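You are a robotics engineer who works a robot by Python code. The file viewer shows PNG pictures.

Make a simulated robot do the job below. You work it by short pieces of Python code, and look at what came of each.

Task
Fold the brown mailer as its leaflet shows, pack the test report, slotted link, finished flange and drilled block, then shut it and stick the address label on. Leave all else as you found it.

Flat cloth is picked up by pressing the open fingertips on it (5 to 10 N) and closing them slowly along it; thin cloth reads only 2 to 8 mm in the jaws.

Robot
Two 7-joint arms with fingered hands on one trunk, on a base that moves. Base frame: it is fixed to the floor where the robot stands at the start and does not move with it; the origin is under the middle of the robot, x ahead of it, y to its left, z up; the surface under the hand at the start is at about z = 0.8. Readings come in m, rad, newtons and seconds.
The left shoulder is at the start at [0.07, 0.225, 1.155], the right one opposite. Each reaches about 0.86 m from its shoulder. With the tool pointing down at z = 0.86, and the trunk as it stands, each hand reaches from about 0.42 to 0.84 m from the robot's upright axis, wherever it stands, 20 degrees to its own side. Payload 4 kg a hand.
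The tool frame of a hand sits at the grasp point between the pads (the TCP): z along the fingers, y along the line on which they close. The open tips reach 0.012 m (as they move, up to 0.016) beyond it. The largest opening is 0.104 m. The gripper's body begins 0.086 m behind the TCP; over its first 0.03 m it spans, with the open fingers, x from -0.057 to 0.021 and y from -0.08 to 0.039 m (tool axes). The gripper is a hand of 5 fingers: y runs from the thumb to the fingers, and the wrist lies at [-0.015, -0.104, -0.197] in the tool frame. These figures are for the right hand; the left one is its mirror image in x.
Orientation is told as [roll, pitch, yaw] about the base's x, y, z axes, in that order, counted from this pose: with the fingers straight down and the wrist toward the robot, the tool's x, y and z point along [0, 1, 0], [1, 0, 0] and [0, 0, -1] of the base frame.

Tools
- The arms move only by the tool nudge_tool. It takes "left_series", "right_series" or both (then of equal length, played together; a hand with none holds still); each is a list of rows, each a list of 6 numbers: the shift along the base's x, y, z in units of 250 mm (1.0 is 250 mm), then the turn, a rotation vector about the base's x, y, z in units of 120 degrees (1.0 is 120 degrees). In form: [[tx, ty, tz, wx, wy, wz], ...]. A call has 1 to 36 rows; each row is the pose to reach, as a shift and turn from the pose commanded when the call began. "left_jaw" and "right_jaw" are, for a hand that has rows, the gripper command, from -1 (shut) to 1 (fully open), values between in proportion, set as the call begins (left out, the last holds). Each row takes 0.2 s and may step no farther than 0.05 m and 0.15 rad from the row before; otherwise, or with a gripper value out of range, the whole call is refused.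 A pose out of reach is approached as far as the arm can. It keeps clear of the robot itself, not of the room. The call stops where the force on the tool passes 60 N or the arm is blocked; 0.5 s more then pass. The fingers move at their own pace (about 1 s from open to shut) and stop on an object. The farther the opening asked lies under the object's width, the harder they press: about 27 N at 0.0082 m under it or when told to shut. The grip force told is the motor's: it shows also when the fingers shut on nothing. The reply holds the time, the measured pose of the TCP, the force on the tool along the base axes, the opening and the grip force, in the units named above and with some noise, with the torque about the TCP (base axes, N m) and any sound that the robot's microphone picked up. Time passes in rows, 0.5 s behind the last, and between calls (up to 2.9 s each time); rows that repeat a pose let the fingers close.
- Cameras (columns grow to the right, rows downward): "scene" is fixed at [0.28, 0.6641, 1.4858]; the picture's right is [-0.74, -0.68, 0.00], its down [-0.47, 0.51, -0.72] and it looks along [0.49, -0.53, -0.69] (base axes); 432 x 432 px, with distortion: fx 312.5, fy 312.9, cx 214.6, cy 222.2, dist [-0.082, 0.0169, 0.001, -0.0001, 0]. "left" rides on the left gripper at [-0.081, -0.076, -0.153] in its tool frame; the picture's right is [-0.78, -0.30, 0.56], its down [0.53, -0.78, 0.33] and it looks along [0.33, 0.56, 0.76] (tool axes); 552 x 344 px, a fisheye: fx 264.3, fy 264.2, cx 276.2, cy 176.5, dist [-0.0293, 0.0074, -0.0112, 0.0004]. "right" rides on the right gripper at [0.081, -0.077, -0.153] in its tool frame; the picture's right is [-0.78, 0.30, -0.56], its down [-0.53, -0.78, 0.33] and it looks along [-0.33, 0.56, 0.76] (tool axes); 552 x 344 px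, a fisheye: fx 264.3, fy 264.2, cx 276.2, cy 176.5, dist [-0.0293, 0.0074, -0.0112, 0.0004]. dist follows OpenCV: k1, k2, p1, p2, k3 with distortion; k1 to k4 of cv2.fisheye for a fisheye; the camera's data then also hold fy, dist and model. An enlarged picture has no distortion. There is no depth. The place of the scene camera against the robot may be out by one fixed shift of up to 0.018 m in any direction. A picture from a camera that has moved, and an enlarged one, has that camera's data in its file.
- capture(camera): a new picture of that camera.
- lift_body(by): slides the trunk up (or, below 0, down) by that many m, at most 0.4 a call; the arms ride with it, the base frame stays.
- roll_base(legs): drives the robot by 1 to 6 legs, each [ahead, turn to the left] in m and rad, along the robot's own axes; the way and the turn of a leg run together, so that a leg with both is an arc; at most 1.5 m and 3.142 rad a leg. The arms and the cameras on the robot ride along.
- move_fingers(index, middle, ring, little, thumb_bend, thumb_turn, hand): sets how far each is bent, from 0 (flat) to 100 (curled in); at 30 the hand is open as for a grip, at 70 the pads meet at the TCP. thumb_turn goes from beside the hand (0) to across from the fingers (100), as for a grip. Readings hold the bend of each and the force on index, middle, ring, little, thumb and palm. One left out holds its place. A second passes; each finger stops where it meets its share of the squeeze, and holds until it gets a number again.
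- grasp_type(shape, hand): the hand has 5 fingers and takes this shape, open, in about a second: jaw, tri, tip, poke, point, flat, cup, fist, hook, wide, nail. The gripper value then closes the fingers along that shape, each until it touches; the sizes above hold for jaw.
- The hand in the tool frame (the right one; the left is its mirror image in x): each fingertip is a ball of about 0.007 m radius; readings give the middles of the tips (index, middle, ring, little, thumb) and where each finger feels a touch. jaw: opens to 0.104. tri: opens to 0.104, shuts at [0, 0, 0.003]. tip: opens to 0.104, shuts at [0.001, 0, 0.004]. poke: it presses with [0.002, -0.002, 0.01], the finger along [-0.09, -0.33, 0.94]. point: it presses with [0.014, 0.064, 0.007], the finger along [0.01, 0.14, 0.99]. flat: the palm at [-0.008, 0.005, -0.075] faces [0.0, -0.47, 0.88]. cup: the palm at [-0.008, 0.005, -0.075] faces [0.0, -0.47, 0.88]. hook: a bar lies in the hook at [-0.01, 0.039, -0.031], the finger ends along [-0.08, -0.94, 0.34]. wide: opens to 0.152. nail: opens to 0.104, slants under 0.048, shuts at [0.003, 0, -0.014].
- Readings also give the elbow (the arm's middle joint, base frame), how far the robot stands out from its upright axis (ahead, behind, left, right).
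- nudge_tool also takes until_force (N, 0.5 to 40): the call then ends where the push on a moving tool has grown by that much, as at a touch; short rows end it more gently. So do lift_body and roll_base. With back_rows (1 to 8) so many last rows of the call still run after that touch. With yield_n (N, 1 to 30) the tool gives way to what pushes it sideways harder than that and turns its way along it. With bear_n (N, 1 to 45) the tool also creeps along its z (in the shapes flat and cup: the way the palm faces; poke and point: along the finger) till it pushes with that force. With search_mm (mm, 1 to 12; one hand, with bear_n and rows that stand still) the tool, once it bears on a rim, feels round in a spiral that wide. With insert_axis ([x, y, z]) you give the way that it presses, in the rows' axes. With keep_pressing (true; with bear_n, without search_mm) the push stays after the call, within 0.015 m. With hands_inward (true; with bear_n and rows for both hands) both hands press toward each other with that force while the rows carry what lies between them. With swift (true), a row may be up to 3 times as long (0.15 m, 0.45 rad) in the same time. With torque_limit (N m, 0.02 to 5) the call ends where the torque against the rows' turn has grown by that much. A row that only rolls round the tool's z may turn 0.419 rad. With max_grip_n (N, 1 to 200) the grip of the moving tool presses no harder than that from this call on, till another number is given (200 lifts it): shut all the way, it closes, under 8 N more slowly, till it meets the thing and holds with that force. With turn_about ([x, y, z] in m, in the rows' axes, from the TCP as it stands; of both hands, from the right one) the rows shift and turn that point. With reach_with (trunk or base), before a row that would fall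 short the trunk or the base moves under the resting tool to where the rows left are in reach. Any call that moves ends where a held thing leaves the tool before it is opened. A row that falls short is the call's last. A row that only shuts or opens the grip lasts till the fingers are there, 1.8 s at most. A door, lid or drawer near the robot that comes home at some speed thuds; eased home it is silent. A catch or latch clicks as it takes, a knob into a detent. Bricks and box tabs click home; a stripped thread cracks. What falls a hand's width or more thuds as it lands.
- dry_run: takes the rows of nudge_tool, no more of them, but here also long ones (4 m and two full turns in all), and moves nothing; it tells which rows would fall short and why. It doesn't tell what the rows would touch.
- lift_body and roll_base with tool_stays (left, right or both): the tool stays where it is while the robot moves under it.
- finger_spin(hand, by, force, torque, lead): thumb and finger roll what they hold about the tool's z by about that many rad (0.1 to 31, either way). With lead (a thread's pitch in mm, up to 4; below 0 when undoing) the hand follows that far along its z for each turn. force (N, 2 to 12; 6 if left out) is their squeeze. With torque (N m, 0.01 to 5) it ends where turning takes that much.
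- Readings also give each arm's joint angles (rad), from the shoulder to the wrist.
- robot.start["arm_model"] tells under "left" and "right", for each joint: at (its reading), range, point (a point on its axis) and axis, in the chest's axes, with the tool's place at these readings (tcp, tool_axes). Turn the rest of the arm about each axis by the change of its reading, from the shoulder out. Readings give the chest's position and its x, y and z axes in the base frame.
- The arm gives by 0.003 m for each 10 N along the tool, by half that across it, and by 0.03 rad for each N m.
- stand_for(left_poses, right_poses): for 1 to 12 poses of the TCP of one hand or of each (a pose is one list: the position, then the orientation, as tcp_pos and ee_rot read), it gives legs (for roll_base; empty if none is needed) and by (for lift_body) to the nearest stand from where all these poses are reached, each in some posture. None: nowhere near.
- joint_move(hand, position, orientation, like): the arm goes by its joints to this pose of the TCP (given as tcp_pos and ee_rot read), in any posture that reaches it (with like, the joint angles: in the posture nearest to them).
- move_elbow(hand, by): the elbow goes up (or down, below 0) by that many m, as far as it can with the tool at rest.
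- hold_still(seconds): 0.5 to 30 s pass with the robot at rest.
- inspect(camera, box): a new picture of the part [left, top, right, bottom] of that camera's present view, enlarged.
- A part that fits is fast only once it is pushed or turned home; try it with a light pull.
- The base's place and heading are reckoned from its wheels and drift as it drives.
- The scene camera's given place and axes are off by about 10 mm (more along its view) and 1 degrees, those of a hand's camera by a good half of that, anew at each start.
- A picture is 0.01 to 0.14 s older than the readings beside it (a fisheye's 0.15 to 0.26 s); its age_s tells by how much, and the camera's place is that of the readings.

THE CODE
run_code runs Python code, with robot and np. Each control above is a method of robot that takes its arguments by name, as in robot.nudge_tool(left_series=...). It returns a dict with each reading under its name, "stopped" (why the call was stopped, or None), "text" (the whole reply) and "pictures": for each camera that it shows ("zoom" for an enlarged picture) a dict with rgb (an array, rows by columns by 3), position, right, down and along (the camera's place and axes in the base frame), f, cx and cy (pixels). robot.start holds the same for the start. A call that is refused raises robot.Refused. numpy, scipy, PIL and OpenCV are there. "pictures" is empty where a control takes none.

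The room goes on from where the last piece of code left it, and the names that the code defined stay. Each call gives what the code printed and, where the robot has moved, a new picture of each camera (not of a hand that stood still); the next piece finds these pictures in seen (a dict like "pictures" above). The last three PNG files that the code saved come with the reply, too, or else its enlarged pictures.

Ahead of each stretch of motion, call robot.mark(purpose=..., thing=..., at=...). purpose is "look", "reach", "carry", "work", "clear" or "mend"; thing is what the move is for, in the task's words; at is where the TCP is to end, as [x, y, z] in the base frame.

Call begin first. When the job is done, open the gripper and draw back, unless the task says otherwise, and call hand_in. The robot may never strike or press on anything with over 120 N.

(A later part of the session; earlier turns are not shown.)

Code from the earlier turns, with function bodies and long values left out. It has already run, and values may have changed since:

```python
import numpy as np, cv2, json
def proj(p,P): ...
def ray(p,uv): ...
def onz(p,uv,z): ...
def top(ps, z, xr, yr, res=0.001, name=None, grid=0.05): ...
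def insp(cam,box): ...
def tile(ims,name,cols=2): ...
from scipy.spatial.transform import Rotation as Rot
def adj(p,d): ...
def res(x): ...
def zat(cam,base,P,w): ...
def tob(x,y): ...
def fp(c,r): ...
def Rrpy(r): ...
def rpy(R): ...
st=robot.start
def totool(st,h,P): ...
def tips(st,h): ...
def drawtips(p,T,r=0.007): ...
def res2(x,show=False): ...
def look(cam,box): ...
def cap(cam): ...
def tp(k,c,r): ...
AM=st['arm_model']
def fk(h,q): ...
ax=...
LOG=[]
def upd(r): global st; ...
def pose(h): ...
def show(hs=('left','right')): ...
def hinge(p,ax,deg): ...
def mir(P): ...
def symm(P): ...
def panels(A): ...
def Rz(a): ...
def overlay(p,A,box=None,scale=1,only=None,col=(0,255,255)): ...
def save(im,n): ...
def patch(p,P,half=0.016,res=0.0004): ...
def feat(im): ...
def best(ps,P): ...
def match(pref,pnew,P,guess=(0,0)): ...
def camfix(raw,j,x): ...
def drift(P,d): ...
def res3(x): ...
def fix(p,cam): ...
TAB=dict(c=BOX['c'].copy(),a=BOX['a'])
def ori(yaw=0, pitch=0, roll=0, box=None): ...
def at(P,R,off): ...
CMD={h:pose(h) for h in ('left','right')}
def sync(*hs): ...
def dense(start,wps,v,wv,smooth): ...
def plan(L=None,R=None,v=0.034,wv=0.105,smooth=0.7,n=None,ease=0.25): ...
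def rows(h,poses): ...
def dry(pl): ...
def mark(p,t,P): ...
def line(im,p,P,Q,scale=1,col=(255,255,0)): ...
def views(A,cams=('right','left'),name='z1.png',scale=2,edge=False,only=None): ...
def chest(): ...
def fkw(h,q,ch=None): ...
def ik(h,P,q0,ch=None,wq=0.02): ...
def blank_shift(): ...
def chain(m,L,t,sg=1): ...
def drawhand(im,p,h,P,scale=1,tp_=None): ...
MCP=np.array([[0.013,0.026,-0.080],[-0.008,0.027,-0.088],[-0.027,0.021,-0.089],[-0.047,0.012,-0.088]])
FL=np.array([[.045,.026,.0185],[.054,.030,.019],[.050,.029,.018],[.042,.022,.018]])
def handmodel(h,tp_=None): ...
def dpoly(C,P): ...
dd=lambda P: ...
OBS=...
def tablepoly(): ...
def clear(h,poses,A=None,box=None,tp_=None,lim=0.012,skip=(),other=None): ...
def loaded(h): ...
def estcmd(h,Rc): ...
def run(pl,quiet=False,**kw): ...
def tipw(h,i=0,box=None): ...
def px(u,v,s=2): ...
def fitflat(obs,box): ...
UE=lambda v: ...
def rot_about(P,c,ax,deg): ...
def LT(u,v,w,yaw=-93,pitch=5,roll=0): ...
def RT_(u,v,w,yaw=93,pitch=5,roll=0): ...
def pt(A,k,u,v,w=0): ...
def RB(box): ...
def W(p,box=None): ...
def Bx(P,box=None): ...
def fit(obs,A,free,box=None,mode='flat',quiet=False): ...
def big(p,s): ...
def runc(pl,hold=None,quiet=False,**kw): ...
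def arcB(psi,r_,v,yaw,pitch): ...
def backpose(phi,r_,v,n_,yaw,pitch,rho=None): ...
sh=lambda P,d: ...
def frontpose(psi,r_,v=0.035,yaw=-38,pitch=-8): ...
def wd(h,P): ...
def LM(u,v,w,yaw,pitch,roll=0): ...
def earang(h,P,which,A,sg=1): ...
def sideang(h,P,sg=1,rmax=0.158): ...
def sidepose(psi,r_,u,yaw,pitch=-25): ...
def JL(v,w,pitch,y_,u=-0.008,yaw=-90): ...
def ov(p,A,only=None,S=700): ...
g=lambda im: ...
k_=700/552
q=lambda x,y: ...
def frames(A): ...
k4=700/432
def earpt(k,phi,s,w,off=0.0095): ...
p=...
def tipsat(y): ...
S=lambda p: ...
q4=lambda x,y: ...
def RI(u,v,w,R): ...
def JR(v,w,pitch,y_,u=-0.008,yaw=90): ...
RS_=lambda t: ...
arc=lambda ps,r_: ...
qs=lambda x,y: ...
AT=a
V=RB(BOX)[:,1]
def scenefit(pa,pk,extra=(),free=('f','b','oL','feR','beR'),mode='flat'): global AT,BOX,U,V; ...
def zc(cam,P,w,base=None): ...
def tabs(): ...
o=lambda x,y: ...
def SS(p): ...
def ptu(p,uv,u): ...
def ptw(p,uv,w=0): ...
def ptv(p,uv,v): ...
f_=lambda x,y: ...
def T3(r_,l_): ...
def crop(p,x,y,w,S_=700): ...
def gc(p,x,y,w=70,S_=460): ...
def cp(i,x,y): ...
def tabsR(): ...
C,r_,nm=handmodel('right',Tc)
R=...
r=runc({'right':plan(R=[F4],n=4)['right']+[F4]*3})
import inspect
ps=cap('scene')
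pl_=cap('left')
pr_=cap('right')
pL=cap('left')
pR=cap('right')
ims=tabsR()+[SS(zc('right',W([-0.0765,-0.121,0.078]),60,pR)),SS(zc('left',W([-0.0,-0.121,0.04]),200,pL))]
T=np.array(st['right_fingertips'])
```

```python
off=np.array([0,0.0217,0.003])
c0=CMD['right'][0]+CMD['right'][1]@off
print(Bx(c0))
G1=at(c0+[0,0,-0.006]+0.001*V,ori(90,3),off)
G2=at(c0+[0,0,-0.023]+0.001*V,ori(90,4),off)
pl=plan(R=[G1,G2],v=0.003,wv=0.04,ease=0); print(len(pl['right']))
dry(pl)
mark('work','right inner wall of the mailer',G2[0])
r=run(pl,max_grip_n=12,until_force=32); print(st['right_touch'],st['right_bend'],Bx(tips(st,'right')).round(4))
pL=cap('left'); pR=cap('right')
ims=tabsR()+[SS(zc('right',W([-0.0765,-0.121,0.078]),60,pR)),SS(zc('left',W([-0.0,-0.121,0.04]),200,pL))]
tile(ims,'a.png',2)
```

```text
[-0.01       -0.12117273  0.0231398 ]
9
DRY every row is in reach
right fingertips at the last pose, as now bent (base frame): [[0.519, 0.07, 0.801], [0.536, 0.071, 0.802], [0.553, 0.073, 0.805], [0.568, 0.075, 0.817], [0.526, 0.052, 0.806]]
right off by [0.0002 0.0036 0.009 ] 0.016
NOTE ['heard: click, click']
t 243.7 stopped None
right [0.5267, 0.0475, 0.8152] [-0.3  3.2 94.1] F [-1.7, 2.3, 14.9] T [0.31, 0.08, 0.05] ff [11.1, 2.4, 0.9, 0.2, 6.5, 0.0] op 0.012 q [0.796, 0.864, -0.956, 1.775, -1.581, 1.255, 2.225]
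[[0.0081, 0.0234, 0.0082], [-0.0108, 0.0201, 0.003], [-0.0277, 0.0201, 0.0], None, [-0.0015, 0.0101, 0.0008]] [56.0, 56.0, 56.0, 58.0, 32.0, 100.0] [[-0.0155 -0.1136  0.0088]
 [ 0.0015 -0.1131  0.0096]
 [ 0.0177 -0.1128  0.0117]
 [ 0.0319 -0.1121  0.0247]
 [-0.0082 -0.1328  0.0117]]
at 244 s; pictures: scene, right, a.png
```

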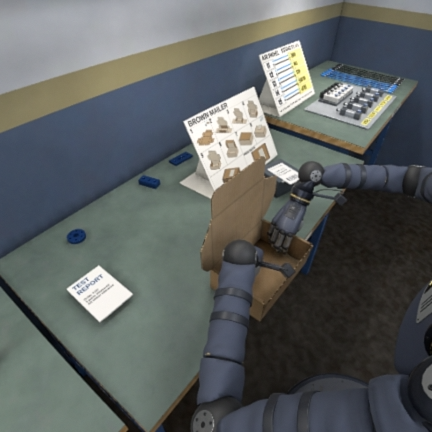

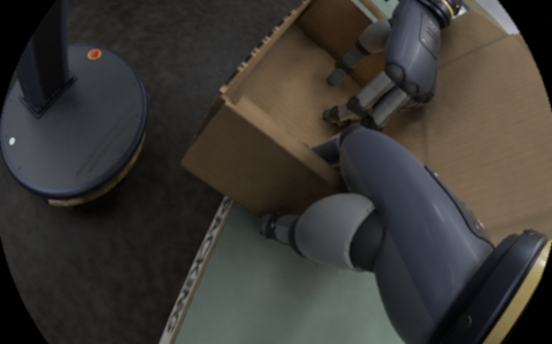

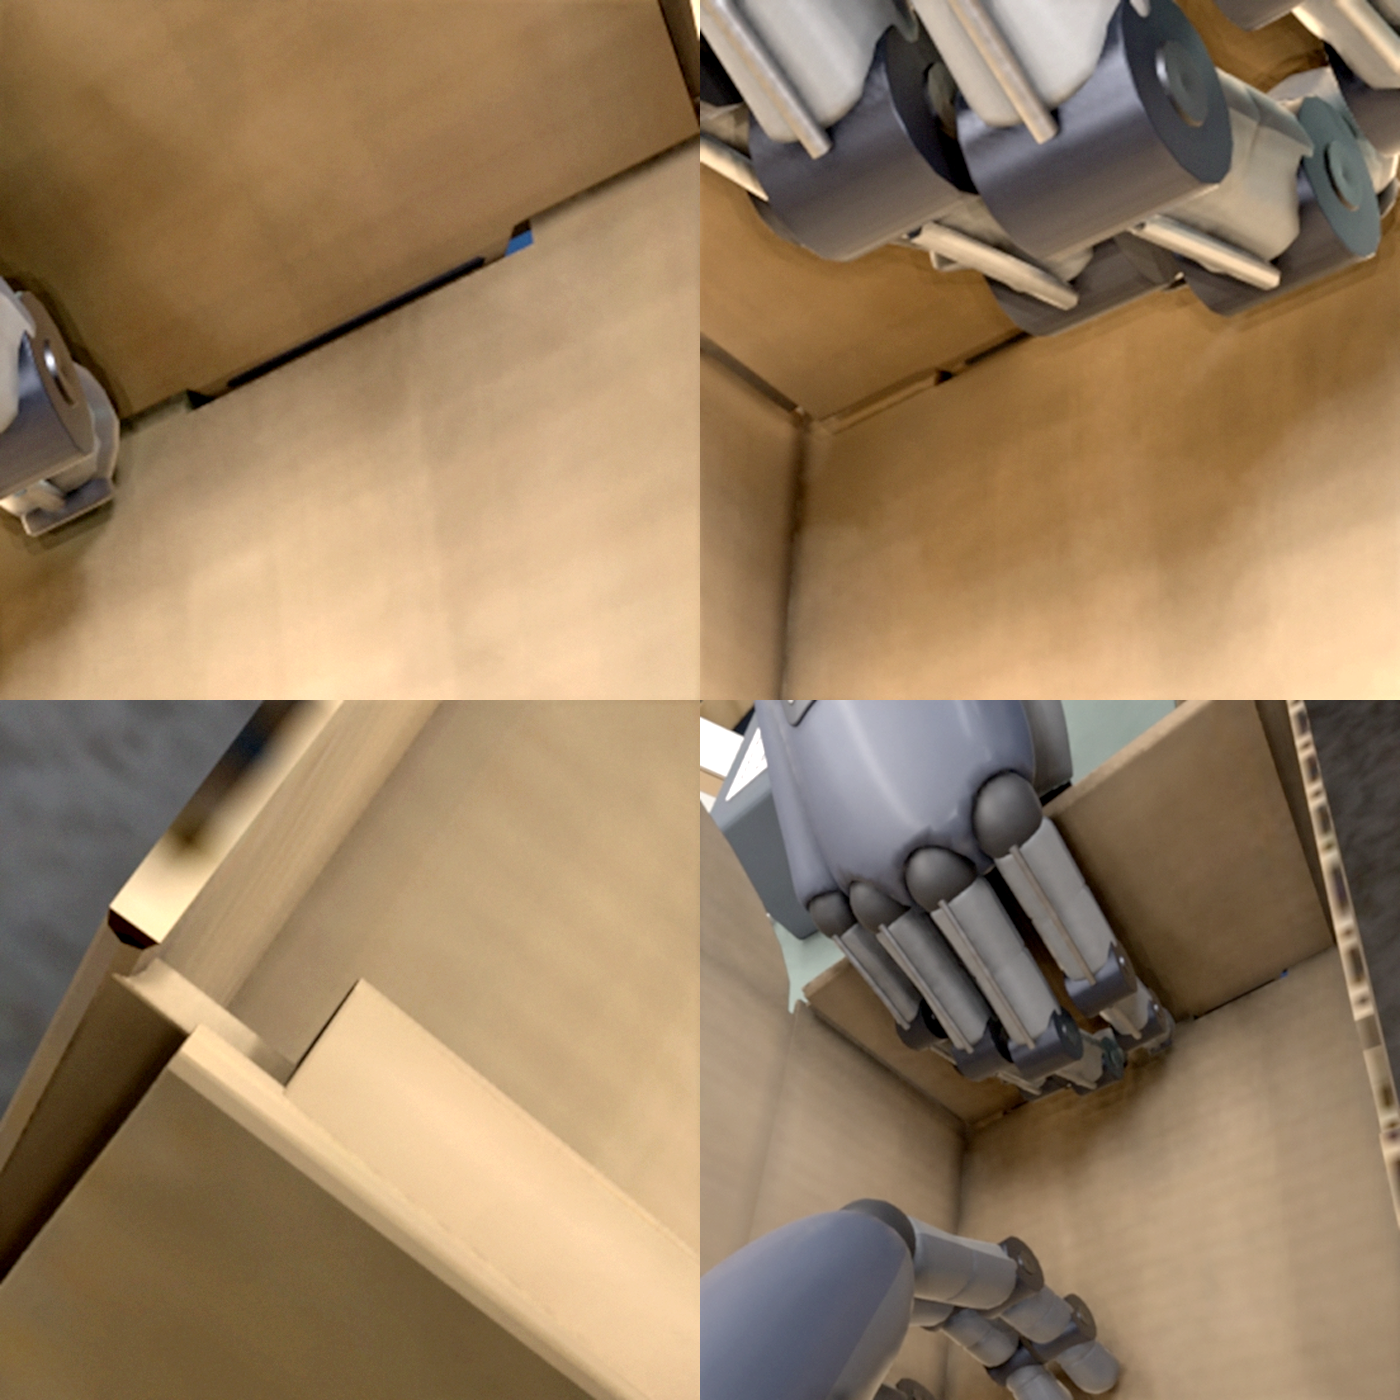

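```python
AT.update(iR=180,oR=90)
ps=cap('scene')
Z={}
for k,P,w in (('link',[1.146,-0.08,0.81],40),('block',[1.104,0.122,0.81],40),('flange',[1.0465,0.463,0.81],40),('report',[0.81,0.53,0.81],80)):
    Z[k]=zc('scene',dd([P])[0],w,ps)
tile([SS(Z[k]) for k in Z],'a.png',2)
print({k:(z['rgb'].shape,z['f']) for k,z in Z.items()},k4,k_)
print(OBS); print(TAB); print(AM['left'])
```

```text
{'link': ((432, 432, 3), 3322.3), 'block': ((432, 432, 3), 3315.1), 'flange': ((432, 432, 3), 3210.1), 'report': ((432, 432, 3), 1603.4)} 1.6203703703703705 1.2681159420289856
{'report': array([[0.87361188, 0.48396633, 0.8195    ],
       [0.7243394 , 0.47527974, 0.8195    ],
       [0.71879654, 0.58046223, 0.8195    ],
       [0.86826967, 0.58894948, 0.8195    ]]), 'leaflet': array([[ 0.82710659,  0.02531232,  0.803     ],
       [ 0.97806179,  0.03930442,  1.064     ],
       [ 1.00742083, -0.3776021 ,  1.064     ],
       [ 0.85646726, -0.3920942 ,  0.803     ]]), 'stand': array([[ 0.69263371, -0.13662685,  0.875     ],
       [ 0.80166898, -0.14727151,  0.875     ],
       [ 0.79212536, -0.28730336,  0.875     ],
       [ 0.67206081, -0.2676946 ,  0.875     ]]), 'standside': array([[ 0.69263371, -0.13662685,  0.875     ],
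       [ 0.80166898, -0.14727151,  0.875     ],
       [ 0.80166898, -0.14727151,  0.8       ],
       [ 0.69263371, -0.13662685,  0.8       ]]), 'label': array([[ 0.76774413, -0.17038221,  0.875     ],
       [ 0.65567791, -0.15024738,  0.875     ],
       [ 0.64291429, -0.22278937,  0.875     ],
       [ 0.75498214, -0.2434242 ,  0.875     ]])}
{'c': array([0.6599, 0.2544, 0.8016]), 'a': 0.0836}
{'at': [0.82222, 1.09554, -0.26896, 2.10818, 1.12958, -1.74812, 0.60423], 'range': [[-1.15192, 2.96706], [-0.40143, 2.56563], [-2.56563, 2.56563], [0.03491, 2.51327], [-2.86234, 2.86234], [-2.00713, 2.00713], [-3.00197, 3.00197]], 'point': [[0.0698, 0.1548, 0.0001], [0.0698, 0.2248, 0.0001], [0.103, 0.3129, -0.0307], [0.197, 0.5159, -0.0917], [0.2649, 0.4744, -0.0291], [0.3789, 0.3564, 0.1032], [0.412, 0.3565, 0.0593]], 'axis': [[0.0, -1.0, -0.0001], [0.6805, -0.0001, 0.7328], [-0.3352, -0.8893, 0.3112], [0.4473, -0.4409, -0.7781], [-0.5407, 0.5597, -0.628], [-0.4532, -0.8228, -0.343], [-0.6021, -0.0012, 0.7984]], 'slides': [False, False, False, False, False, False, False], 'tcp': [0.4834, 0.3417, -0.094], 'tool_axes': [[-0.0005, 1.0, 0.0012], [1.0, 0.0005, 0.0004], [0.0004, 0.0012, -1.0]]}
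at 244 s; pictures: a.png
```

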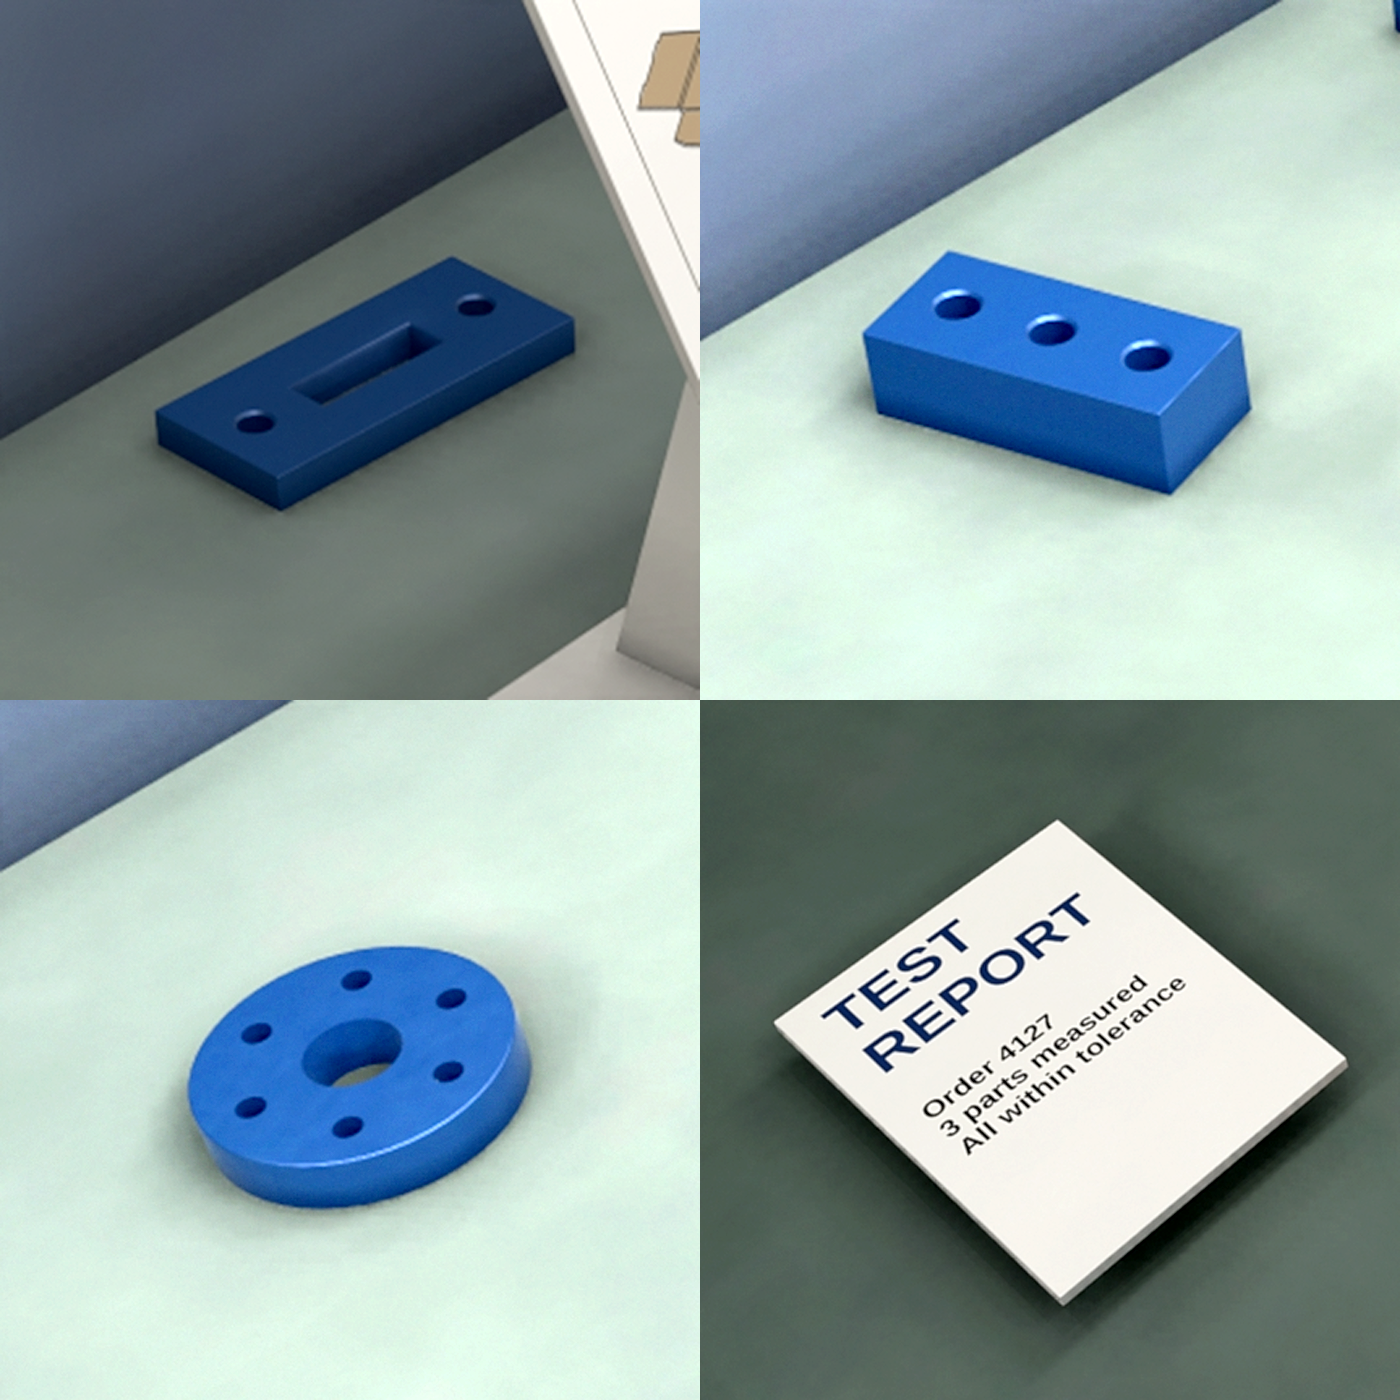

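```python
z=Z['link']
LINK=np.array([onz(z,qs(*uv),0.81) for uv in ((157,411),(279,479),(574,319),(452,257))]); print('link top',LINK.round(4),np.linalg.norm(np.roll(LINK,1,0)-LINK,axis=1).round(4))
print('link bottom',np.array([onz(z,qs(*uv),0.80) for uv in ((159,443),(281,511),(575,350))]).round(4))
print('wall',np.array([onz(z,qs(*uv),0.80) for uv in ((0,440),(567,108))]).round(4))
print('plate',np.array([onz(z,qs(*uv),0.803) for uv in ((490,699),(626,608),(617,650),(699,688))]).round(4))
z=Z['block']
BLK=np.array([onz(z,qs(uv[0]-700,uv[1]),0.821) for uv in ((863,333),(1160,415),(1242,328),(948,251))]); print('blk',BLK.round(4),np.linalg.norm(np.roll(BLK,1,0)-BLK,axis=1).round(4))
print('blk bottom',np.array([onz(z,qs(uv[0]-700,uv[1]),0.80) for uv in ((878,413),(1171,494),(1251,408))]).round(4))
print('wall',np.array([onz(z,qs(*uv),0.80) for uv in ((0,338),(580,0))]).round(4))
z=Z['flange']
H=np.array([onz(z,qs(uv[0],uv[1]-700),0.812) for uv in ((356,980),(451,998),(448,1072),(347,1127),(250,1107),(256,1033))]); print('flange',H.mean(0).round(4),np.linalg.norm(H-H.mean(0),axis=1).round(4))
print([np.linalg.norm(onz(z,qs(uv[0],uv[1]-700),0.812)-H.mean(0)).round(4) for uv in ((188,1088),(400,947),(518,1025),(300,1167))])
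print('wall',np.array([onz(z,qs(*uv),0.80) for uv in ((0,170),(293,0))]).round(4))
a=zc('scene',dd([[0.98,0.0,0.88]])[0],110,ps); b=look('scene',[300,200,432,332]); c=look('scene',[270,270,432,432])
pR=cap('right')
tile([SS(a),SS(b),SS(c),SS(look('right',[0,0,260,260]))],'a.png',2); Z['leaf']=a
```

```text
link top [[ 1.1555 -0.0259  0.81  ]
 [ 1.1121 -0.026   0.81  ]
 [ 1.1133 -0.125   0.81  ]
 [ 1.1565 -0.1246  0.81  ]] [0.0987 0.0434 0.099  0.0432]
link bottom [[ 1.1571 -0.0267  0.8   ]
 [ 1.1136 -0.027   0.8   ]
 [ 1.1148 -0.1263  0.8   ]]
wall [[ 1.1859e+00 -1.0000e-03  8.0000e-01]
 [ 1.2029e+00 -2.0980e-01  8.0000e-01]]
plate [[ 1.0182 -0.0045  0.803 ]
 [ 1.0218 -0.0517  0.803 ]
 [ 1.0112 -0.0382  0.803 ]
 [ 0.9869 -0.0404  0.803 ]]
blk [[1.1217 0.1557 0.821 ]
 [1.0514 0.1304 0.821 ]
 [1.0634 0.0975 0.821 ]
 [1.1333 0.1235 0.821 ]] [0.0342 0.0747 0.035  0.0746]
blk bottom [[1.1211 0.156  0.8   ]
 [1.0513 0.1305 0.8   ]
 [1.063  0.0981 0.8   ]]
wall [[ 1.1728  0.1661  0.8   ]
 [ 1.1872 -0.0158  0.8   ]]
flange [1.0373 0.4663 0.812 ] [0.0199 0.0201 0.0201 0.02   0.02   0.02  ]
[np.float64(0.0287), np.float64(0.0281), np.float64(0.0296), np.float64(0.0293)]
wall [[1.1465 0.484  0.8   ]
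 [1.1513 0.4193 0.8   ]]
at 244 s; pictures: a.png
```

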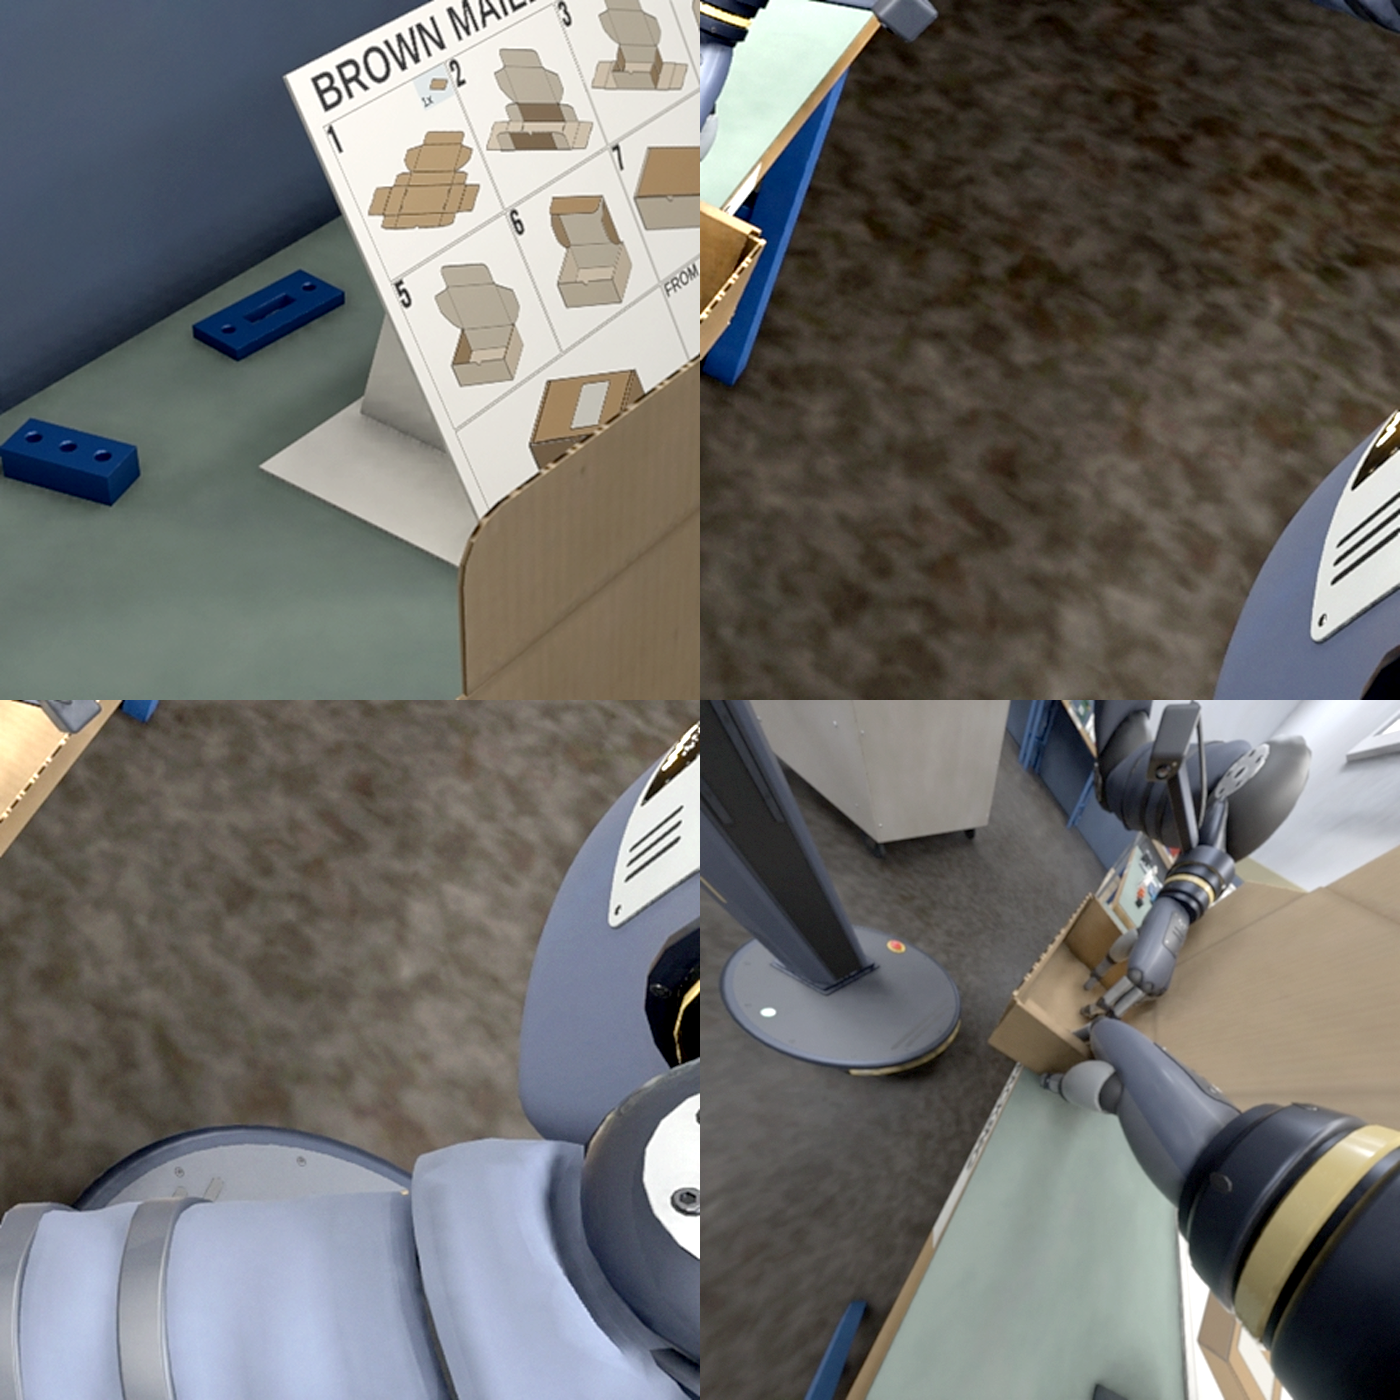

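```python
for uv in ((520,380),(545,220),(620,70),(612,220),(655,95)):
    print(uv,[ (onz(c,qs(uv[0],uv[1]),zz)-[0.0563,0.2031,0]).round(3).tolist() for zz in (1.0,1.1,1.2,1.28)])
p,R,pts,ax=fkw('left',st['left_joint angles']); print(pts.round(3),np.linalg.norm(np.diff(pts,axis=0),axis=1).round(3),p,st['left_tcp_pos'])
# finger tip data seen so far
D={}
for l in LOG:
    for h in ('left','right'):
        if max(l[h+'_finger forces'])<0.5:
            T=np.array(l[h+'_fingertips'])*([-1,1,1] if h=='left' else 1)
            for i in (0,1,2,3,4):
                if i<4 or l[h+'_bend'][5]>95: D.setdefault(i,{})[int(l[h+'_bend'][i])]=T[i].round(3).tolist()
for i in D: print(i,sorted(D[i].items())[::2])
```

```text
(520, 380) [[0.119, 0.111, 1.0], [0.136, 0.182, 1.1], [0.153, 0.254, 1.2], [0.166, 0.311, 1.28]]
(545, 220) [[0.136, 0.03, 1.0], [0.15, 0.117, 1.1], [0.163, 0.204, 1.2], [0.174, 0.274, 1.28]]
(620, 70) [[0.136, -0.081, 1.0], [0.15, 0.028, 1.1], [0.163, 0.137, 1.2], [0.174, 0.224, 1.28]]
(612, 220) [[0.114, 0.009, 1.0], [0.132, 0.1, 1.1], [0.149, 0.192, 1.2], [0.164, 0.265, 1.28]]
(655, 95) [[0.119, -0.077, 1.0], [0.136, 0.031, 1.1], [0.153, 0.139, 1.2], [0.166, 0.226, 1.28]]
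[[0.118 0.361 1.155]
 [0.115 0.431 1.155]
 [0.177 0.478 1.093]
 [0.333 0.573 0.951]
 [0.399 0.497 0.962]
 [0.506 0.322 1.011]
 [0.52  0.291 0.967]] [0.07  0.099 0.232 0.101 0.211 0.055] [0.534028   0.21882965 0.81407207] [0.5347, 0.218, 0.8139]
0 [(0, [0.013, 0.096, -0.025]), (2, [0.01, 0.094, -0.022]), (28, [0.014, 0.063, -0.001]), (31, [0.007, 0.059, 0.002]), (44, [0.007, 0.043, 0.004]), (46, [0.009, 0.038, 0.004]), (55, [0.006, 0.028, 0.004]), (70, [0.002, 0.004, 0.004])]
1 [(0, [-0.01, 0.104, -0.017]), (3, [-0.011, 0.103, -0.016]), (30, [-0.011, 0.059, 0.004]), (33, [-0.009, 0.055, 0.005]), (41, [-0.011, 0.044, 0.005]), (45, [-0.009, 0.039, 0.004]), (55, [-0.011, 0.026, 0.004]), (91, [-0.009, -0.003, -0.044]), (94, [-0.009, -0.004, -0.048]), (100, [-0.007, -0.002, -0.059])]
2 [(0, [-0.033, 0.098, -0.024]), (26, [-0.028, 0.065, -0.002]), (37, [-0.027, 0.05, 0.002]), (47, [-0.027, 0.037, 0.0]), (70, [-0.027, 0.01, -0.003]), (95, [-0.025, -0.008, -0.055]), (100, [-0.026, -0.005, -0.065])]
3 [(1, [-0.055, 0.075, -0.037]), (3, [-0.055, 0.073, -0.033]), (26, [-0.045, 0.06, -0.021]), (38, [-0.043, 0.05, -0.016]), (45, [-0.043, 0.042, -0.012]), (55, [-0.043, 0.029, -0.011]), (90, [-0.033, -0.02, -0.048]), (93, [-0.037, -0.01, -0.057]), (97, [-0.036, -0.009, -0.063]), (100, [-0.037, -0.006, -0.07])]
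4 [(14, [-0.002, -0.059, 0.001]), (21, [-0.0, -0.059, 0.002]), (31, [-0.0, -0.059, 0.002]), (33, [-0.0, -0.059, 0.001]), (46, [0.0, -0.041, 0.003]), (48, [-0.0, -0.041, 0.002]), (64, [0.0, -0.017, 0.003]), (70, [0.0, -0.005, 0.003])]
at 244 s; pictures: none, as the robot has not moved
```

```python
from scipy.optimize import minimize
WALL=np.array([[1.1465,0.484,0.8],[1.2029,-0.2098,0.8],[1.2029,-0.2098,1.5],[1.1465,0.484,1.5]])
lf=Z['leaf']
print('plate corner',onz(lf,qs(260,467),0.803).round(4),onz(lf,qs(458,566),0.803).round(4))
print('prop edge',[ (lambda d:(lf['position']+d*(-0.039-lf['position'][1])/d[1]).round(4))(ray(lf,qs(*uv))) for uv in ((361,412),(387,312))])
print('leaf TL proj',(proj(lf,OBS['leaflet'][1])+.5)*k4,(proj(lf,OBS['leaflet'][0])+.5)*k4)
OBS['wall']=WALL
OBS['prop']=np.array([[0.86,-0.051,0.803],[1.0112,-0.038,0.803],[0.975,-0.041,1.04]])
OBS['propback']=np.array([[1.0112,-0.038,0.803],[0.975,-0.041,1.04],[0.995,-0.31,1.04],[1.031,-0.307,0.803]])
OBS['plate']=np.array([[1.015,0.042,0.803],[1.045,-0.375,0.803],[0.856,-0.39,0.803],[0.827,0.025,0.803]])
def armsph(h,q,ch):
    p,R,pts,ax=fkw(h,q,ch); Cs=[];rs=[];ns=[]
    for a,b,r0,r1,n in ((pts[1],pts[3],.06,.052,'upper'),(pts[3],pts[5],.052,.043,'fore')):
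        for t in np.linspace(0,1,9): Cs.append(a*(1-t)+b*t); rs.append(r0*(1-t)+r1*t); ns.append(n)
    return np.array(Cs),np.array(rs),ns,p,R,pts
def chb(x,y,a,z): return (np.array([x,y,z]),Rz(a))
TW=[[0.007,0.066,0.0],[0.011,0.066,0.002],[0.025,-0.008,-0.055],[0.036,-0.009,-0.063],[0,-0.066,0.0]]; TW[0][0]=-0.007
HM=handmodel('left',TW)
def clr(h,q,ch,HM,keys):
    C,r,n,p,R,pts=armsph(h,q,ch); C=np.r_[C,p+HM[0]@R.T]; r=np.r_[r,HM[1]]; n=n+HM[2]
    o={}
    for k in keys:
        d=dpoly(C,OBS[k])-r; j=d.argmin(); o[k]=(round(d[j]*1000),n[j])
    return o,pts
keys=['leaflet','prop','propback','wall']
lc=LINK.mean(0); lc[2]=0.8095
for yaw,pit,rol in ((-90,0,10),(-90,0,20),(-90,0,30),(-90,-5,20),(-80,0,20),(-100,0,20),(-100,-5,25)):
    R=Rz(np.radians(yaw))@Rot.from_rotvec([np.radians(rol),0,0]).as_matrix()@Rrpy([0,np.radians(pit),0])
    for b in ((0.29,0.21,-45,1.10),(0.30,0.28,-50,1.06),(0.30,0.25,-65,1.08),(0.33,0.28,-60,1.10)):
        ch=chb(b[0],b[1],np.radians(b[2]),b[3])
        qq,e,ea=ik('left',(lc,R),[1.4,0.9,-1.0,0.3,1.0,-1.2,-0.1],ch,0.002)
        o,pts=clr('left',qq,ch,HM,keys)
        print((yaw,pit,rol),b,'err',round(e,3),round(ea,2),'wrist',pts[5].round(3),'d',np.linalg.norm(pts[5]-pts[1]).round(3),o,qq.round(2))
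```

```text
plate corner [1.0138 0.0452 0.803 ] [0.8605 0.0324 0.803 ]
prop edge [array([ 1.0113, -0.039 ,  0.8027]), array([ 0.9859, -0.039 ,  0.8861])]
leaf TL proj [283.64890554  74.08735289] [509.84019324 586.29964364]
(-90, 0, 10) (0.29, 0.21, -45, 1.1) err 0.024 0.11 wrist [1.07  0.045 1.003] d 0.641 {'leaflet': (12, 'fore'), 'prop': (38, 'cam'), 'propback': (38, 'cam'), 'wall': (41, 'little1')} [ 1.35  0.36 -0.39  0.13  1.03 -0.97 -1.34]
(-90, 0, 10) (0.3, 0.28, -50, 1.06) err 0.025 0.12 wrist [1.069 0.05  1.   ] d 0.641 {'leaflet': (26, 'fore'), 'prop': (42, 'cam'), 'propback': (42, 'cam'), 'wall': (42, 'little1')} [ 1.41  0.37 -0.51  0.13  1.08 -0.96 -1.23]
(-90, 0, 10) (0.3, 0.25, -65, 1.08) err 0.0 0.0 wrist [1.115 0.029 1.006] d 0.638 {'leaflet': (21, 'fore'), 'prop': (37, 'cam'), 'propback': (37, 'cam'), 'wall': (13, 'palm')} [ 1.26  0.82 -0.68  0.31  1.41 -1.12 -1.22]
(-90, 0, 10) (0.33, 0.28, -60, 1.1) err 0.0 0.0 wrist [1.115 0.029 1.006] d 0.639 {'leaflet': (30, 'fore'), 'prop': (37, 'cam'), 'propback': (37, 'cam'), 'wall': (13, 'palm')} [ 1.28  0.63 -0.72  0.28  1.36 -1.05 -1.17]
(-90, 0, 20) (0.29, 0.21, -45, 1.1) err 0.01 0.04 wrist [1.064 0.035 0.998] d 0.641 {'leaflet': (4, 'fore'), 'prop': (32, 'cam'), 'propback': (32, 'cam'), 'wall': (36, 'little1')} [ 1.35  0.35 -0.52  0.13  1.11 -0.88 -1.4 ]
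(-90, 0, 20) (0.3, 0.28, -50, 1.06) err 0.011 0.05 wrist [1.062 0.038 0.996] d 0.641 {'leaflet': (16, 'fore'), 'prop': (35, 'cam'), 'propback': (35, 'cam'), 'wall': (38, 'little1')} [ 1.41  0.36 -0.56  0.12  1.06 -0.88 -1.27]
(-90, 0, 20) (0.3, 0.25, -65, 1.08) err 0.0 0.0 wrist [1.081 0.029 1.   ] d 0.609 {'leaflet': (38, 'fore'), 'prop': (28, 'cam'), 'propback': (28, 'cam'), 'wall': (27, 'little1')} [ 1.06  0.99 -0.79  0.77  1.43 -0.93 -0.99]
(-90, 0, 20) (0.33, 0.28, -60, 1.1) err 0.0 0.0 wrist [1.081 0.029 1.   ] d 0.611 {'leaflet': (43, 'fore'), 'prop': (28, 'cam'), 'propback': (28, 'cam'), 'wall': (27, 'little1')} [ 1.12  0.8  -0.86  0.74  1.33 -0.89 -0.9 ]
(-90, 0, 30) (0.29, 0.21, -45, 1.1) err 0.0 0.0 wrist [1.049 0.029 0.988] d 0.632 {'leaflet': (11, 'fore'), 'prop': (28, 'cam'), 'propback': (30, 'cam'), 'wall': (37, 'little1')} [ 1.23  0.47 -0.87  0.46  1.27 -0.77 -1.21]
(-90, 0, 30) (0.3, 0.28, -50, 1.06) err 0.0 0.0 wrist [1.049 0.029 0.988] d 0.636 {'leaflet': (16, 'fore'), 'prop': (28, 'cam'), 'propback': (30, 'cam'), 'wall': (37, 'little1')} [ 1.33  0.44 -0.89  0.38  1.22 -0.79 -1.12]
(-90, 0, 30) (0.3, 0.25, -65, 1.08) err 0.0 0.0 wrist [1.049 0.029 0.988] d 0.581 {'leaflet': (31, 'fore'), 'prop': (28, 'cam'), 'propback': (30, 'cam'), 'wall': (37, 'little1')} [ 1.02  1.1  -0.95  1.    1.33 -0.73 -0.81]
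(-90, 0, 30) (0.33, 0.28, -60, 1.1) err 0.0 0.0 wrist [1.049 0.029 0.988] d 0.586 {'leaflet': (36, 'fore'), 'prop': (28, 'cam'), 'propback': (30, 'cam'), 'wall': (37, 'little1')} [ 1.08  0.9  -1.01  0.96  1.19 -0.72 -0.7 ]
(-90, -5, 20) (0.29, 0.21, -45, 1.1) err 0.008 0.04 wrist [1.07  0.05  0.989] d 0.641 {'leaflet': (18, 'fore'), 'prop': (44, 'cam'), 'propback': (44, 'cam'), 'wall': (35, 'little1')} [ 1.33  0.37 -0.44  0.13  1.17 -0.88 -1.5 ]
(-90, -5, 20) (0.3, 0.28, -50, 1.06) err 0.009 0.04 wrist [1.069 0.052 0.988] d 0.641 {'leaflet': (31, 'fore'), 'prop': (46, 'cam'), 'propback': (46, 'cam'), 'wall': (36, 'little1')} [ 1.39  0.37 -0.47  0.12  1.11 -0.88 -1.37]
(-90, -5, 20) (0.3, 0.25, -65, 1.08) err 0.0 0.0 wrist [1.084 0.046 0.991] d 0.606 {'leaflet': (53, 'fore'), 'prop': (42, 'cam'), 'propback': (42, 'cam'), 'wall': (27, 'little1')} [ 0.98  1.01 -0.7   0.79  1.51 -0.89 -1.07]
(-90, -5, 20) (0.33, 0.28, -60, 1.1) err 0.0 0.0 wrist [1.084 0.046 0.991] d 0.608 {'leaflet': (58, 'fore'), 'prop': (42, 'cam'), 'propback': (42, 'cam'), 'wall': (27, 'little1')} [ 1.05  0.83 -0.79  0.78  1.4  -0.84 -0.98]
(-80, 0, 20) (0.29, 0.21, -45, 1.1) err 0.004 0.02 wrist [1.057 0.021 0.999] d 0.641 {'leaflet': (-8, 'fore'), 'prop': (5, 'cam'), 'propback': (7, 'cam'), 'wall': (27, 'little1')} [ 1.35  0.33 -0.64  0.12  1.09 -0.81 -1.16]
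(-80, 0, 20) (0.3, 0.28, -50, 1.06) err 0.007 0.03 wrist [1.053 0.024 0.997] d 0.641 {'leaflet': (3, 'fore'), 'prop': (8, 'cam'), 'propback': (11, 'cam'), 'wall': (30, 'little1')} [ 1.42  0.33 -0.65  0.12  1.   -0.83 -1.02]
(-80, 0, 20) (0.3, 0.25, -65, 1.08) err 0.0 0.0 wrist [1.064 0.018 1.   ] d 0.598 {'leaflet': (26, 'fore'), 'prop': (3, 'cam'), 'propback': (3, 'cam'), 'wall': (23, 'little1')} [ 1.07  1.03 -0.91  0.87  1.31 -0.86 -0.65]
(-80, 0, 20) (0.33, 0.28, -60, 1.1) err 0.0 0.0 wrist [1.064 0.018 1.   ] d 0.602 {'leaflet': (30, 'fore'), 'prop': (3, 'cam'), 'propback': (3, 'cam'), 'wall': (23, 'little1')} [ 1.13  0.83 -0.97  0.83  1.19 -0.84 -0.56]
(-100, 0, 20) (0.29, 0.21, -45, 1.1) err 0.016 0.08 wrist [1.07  0.047 0.997] d 0.641 {'leaflet': (14, 'fore'), 'prop': (56, 'cam'), 'propback': (54, 'palm'), 'wall': (46, 'little2')} [ 1.34  0.36 -0.48  0.13  1.16 -0.95 -1.6 ]
(-100, 0, 20) (0.3, 0.28, -50, 1.06) err 0.017 0.08 wrist [1.069 0.051 0.995] d 0.641 {'leaflet': (28, 'fore'), 'prop': (58, 'palm'), 'propback': (54, 'palm'), 'wall': (46, 'little2')} [ 1.41  0.37 -0.49  0.12  1.11 -0.95 -1.49]
(-100, 0, 20) (0.3, 0.25, -65, 1.08) err 0.0 0.0 wrist [1.1   0.037 1.   ] d 0.623 {'leaflet': (41, 'fore'), 'prop': (53, 'cam'), 'propback': (53, 'cam'), 'wall': (28, 'little2')} [ 1.09  0.93 -0.68  0.61  1.49 -1.05 -1.31]
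(-100, 0, 20) (0.33, 0.28, -60, 1.1) err 0.0 0.0 wrist [1.1   0.037 1.   ] d 0.624 {'leaflet': (48, 'fore'), 'prop': (53, 'cam'), 'propback': (53, 'cam'), 'wall': (28, 'little2')} [ 1.14  0.75 -0.75  0.59  1.41 -0.99 -1.24]
(-100, -5, 25) (0.29, 0.21, -45, 1.1) err 0.01 0.04 wrist [1.073 0.06  0.984] d 0.641 {'leaflet': (27, 'fore'), 'prop': (60, 'palm'), 'propback': (57, 'palm'), 'wall': (40, 'thumb3')} [ 1.32  0.38 -0.43  0.12  1.25 -0.92 -1.75]
(-100, -5, 25) (0.3, 0.28, -50, 1.06) err 0.01 0.04 wrist [1.074 0.062 0.983] d 0.641 {'leaflet': (40, 'fore'), 'prop': (60, 'palm'), 'propback': (57, 'palm'), 'wall': (40, 'thumb3')} [ 1.38  0.39 -0.5   0.12  1.24 -0.91 -1.62]
(-100, -5, 25) (0.3, 0.25, -65, 1.08) err 0.0 0.0 wrist [1.091 0.055 0.986] d 0.609 {'leaflet': (62, 'fore'), 'prop': (66, 'cam'), 'propback': (66, 'cam'), 'wall': (31, 'thumb3')} [ 0.95  1.   -0.61  0.76  1.57 -0.94 -1.35]
(-100, -5, 25) (0.33, 0.28, -60, 1.1) err 0.0 0.0 wrist [1.091 0.055 0.986] d 0.61 {'leaflet': (67, 'fore'), 'prop': (66, 'cam'), 'propback': (66, 'cam'), 'wall': (31, 'thumb3')} [ 1.02  0.82 -0.71  0.76  1.48 -0.88 -1.27]
at 244 s; pictures: none, as the robot has not moved
```

```python
zr=look('right',[0,0,260,260])
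for uv in ((180,150),(270,135),(368,128),(75,0)): print(uv,onz(zr,q(*uv),0.0).round(2), zr['rgb'].shape)
# elbow swivel seen so far
def swivel(sh_,el,wr):
    a=(wr-sh_)/np.linalg.norm(wr-sh_); e=el-sh_; e=e-a*(e@a); dn=np.array([0,0,-1.]); dn=dn-a*(dn@a); dn/=np.linalg.norm(dn)
    return np.degrees(np.arctan2(np.cross(dn,e)@a,dn@e))
out=[]
for l in LOG[::6]:
    ch=(np.array(l['chest position']),np.array(l['chest axes']).T); o=[l['time'],round(ch[0][2],3)]
    for h in ('left','right'):
        p,R,pts,ax=fkw(h,l[h+'_joint angles'],ch); o+=[round(np.linalg.norm(pts[5]-pts[1]),2),round(swivel(pts[1],pts[3],pts[5])),np.degrees(l[h+'_ee_rot']).round().astype(int).tolist()]
    print(o)
```

```text
(180, 150) [-0.69  0.98  0.  ] (552, 552, 3)
(270, 135) [-0.75  1.86  0.  ] (552, 552, 3)
(368, 128) [-0.78  4.53  0.  ] (552, 552, 3)
(75, 0) [-1.48  1.27  0.  ] (552, 552, 3)
[7.8, np.float64(1.154), np.float64(0.35), 55, [0, 0, 2], np.float64(0.48), -84, [0, 0, 2]]
[19.0, np.float64(1.155), np.float64(0.61), 48, [0, 5, -90], np.float64(0.37), -82, [0, -2, 30]]
[30.1, np.float64(1.156), np.float64(0.61), 48, [0, 5, -90], np.float64(0.5), -86, [0, 11, 50]]
[40.5, np.float64(1.155), np.float64(0.61), 46, [0, 20, -30], np.float64(0.63), -81, [0, 21, 40]]
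[54.2, np.float64(1.157), np.float64(0.63), 45, [0, 5, -87], np.float64(0.33), -75, [-15, -6, 47]]
[66.5, np.float64(1.156), np.float64(0.54), 44, [0, 3, -57], np.float64(0.36), -69, [1, 21, 16]]
[79.5, np.float64(1.155), np.float64(0.4), 21, [96, 2, -110], np.float64(0.37), -70, [1, 22, 17]]
[96.4, np.float64(1.155), np.float64(0.33), -52, [0, -25, -32], np.float64(0.47), -79, [0, 27, 92]]
[113.3, np.float64(1.156), np.float64(0.38), 95, [0, -25, -44], np.float64(0.47), -78, [0, 25, 93]]
[128.2, np.float64(1.155), np.float64(0.39), 59, [1, -16, -77], np.float64(0.41), -95, [55, 0, 14]]
[150.9, np.float64(1.154), np.float64(0.39), 59, [0, -14, -77], np.float64(0.45), -77, [75, 0, 5]]
[162.4, np.float64(1.155), np.float64(0.4), 59, [0, -2, -77], np.float64(0.45), -71, [79, 0, 6]]
[173.1, np.float64(1.155), np.float64(0.42), 62, [0, 0, -93], np.float64(0.4), -75, [78, 0, -21]]
[184.5, np.float64(1.156), np.float64(0.41), 62, [1, 3, -86], np.float64(0.44), -58, [86, 0, 2]]
[194.8, np.float64(1.155), np.float64(0.39), 61, [0, 0, -78], np.float64(0.45), -61, [86, 3, 6]]
[206.2, np.float64(1.155), np.float64(0.39), 61, [0, 0, -77], np.float64(0.5), -55, [86, -1, 17]]
[223.5, np.float64(1.154), np.float64(0.43), 55, [0, 0, -67], np.float64(0.42), -66, [0, -10, 94]]
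[233.8, np.float64(1.155), np.float64(0.43), 55, [0, 0, -67], np.float64(0.41), -66, [0, 0, 92]]
at 244 s; pictures: 689_zoom.png
```

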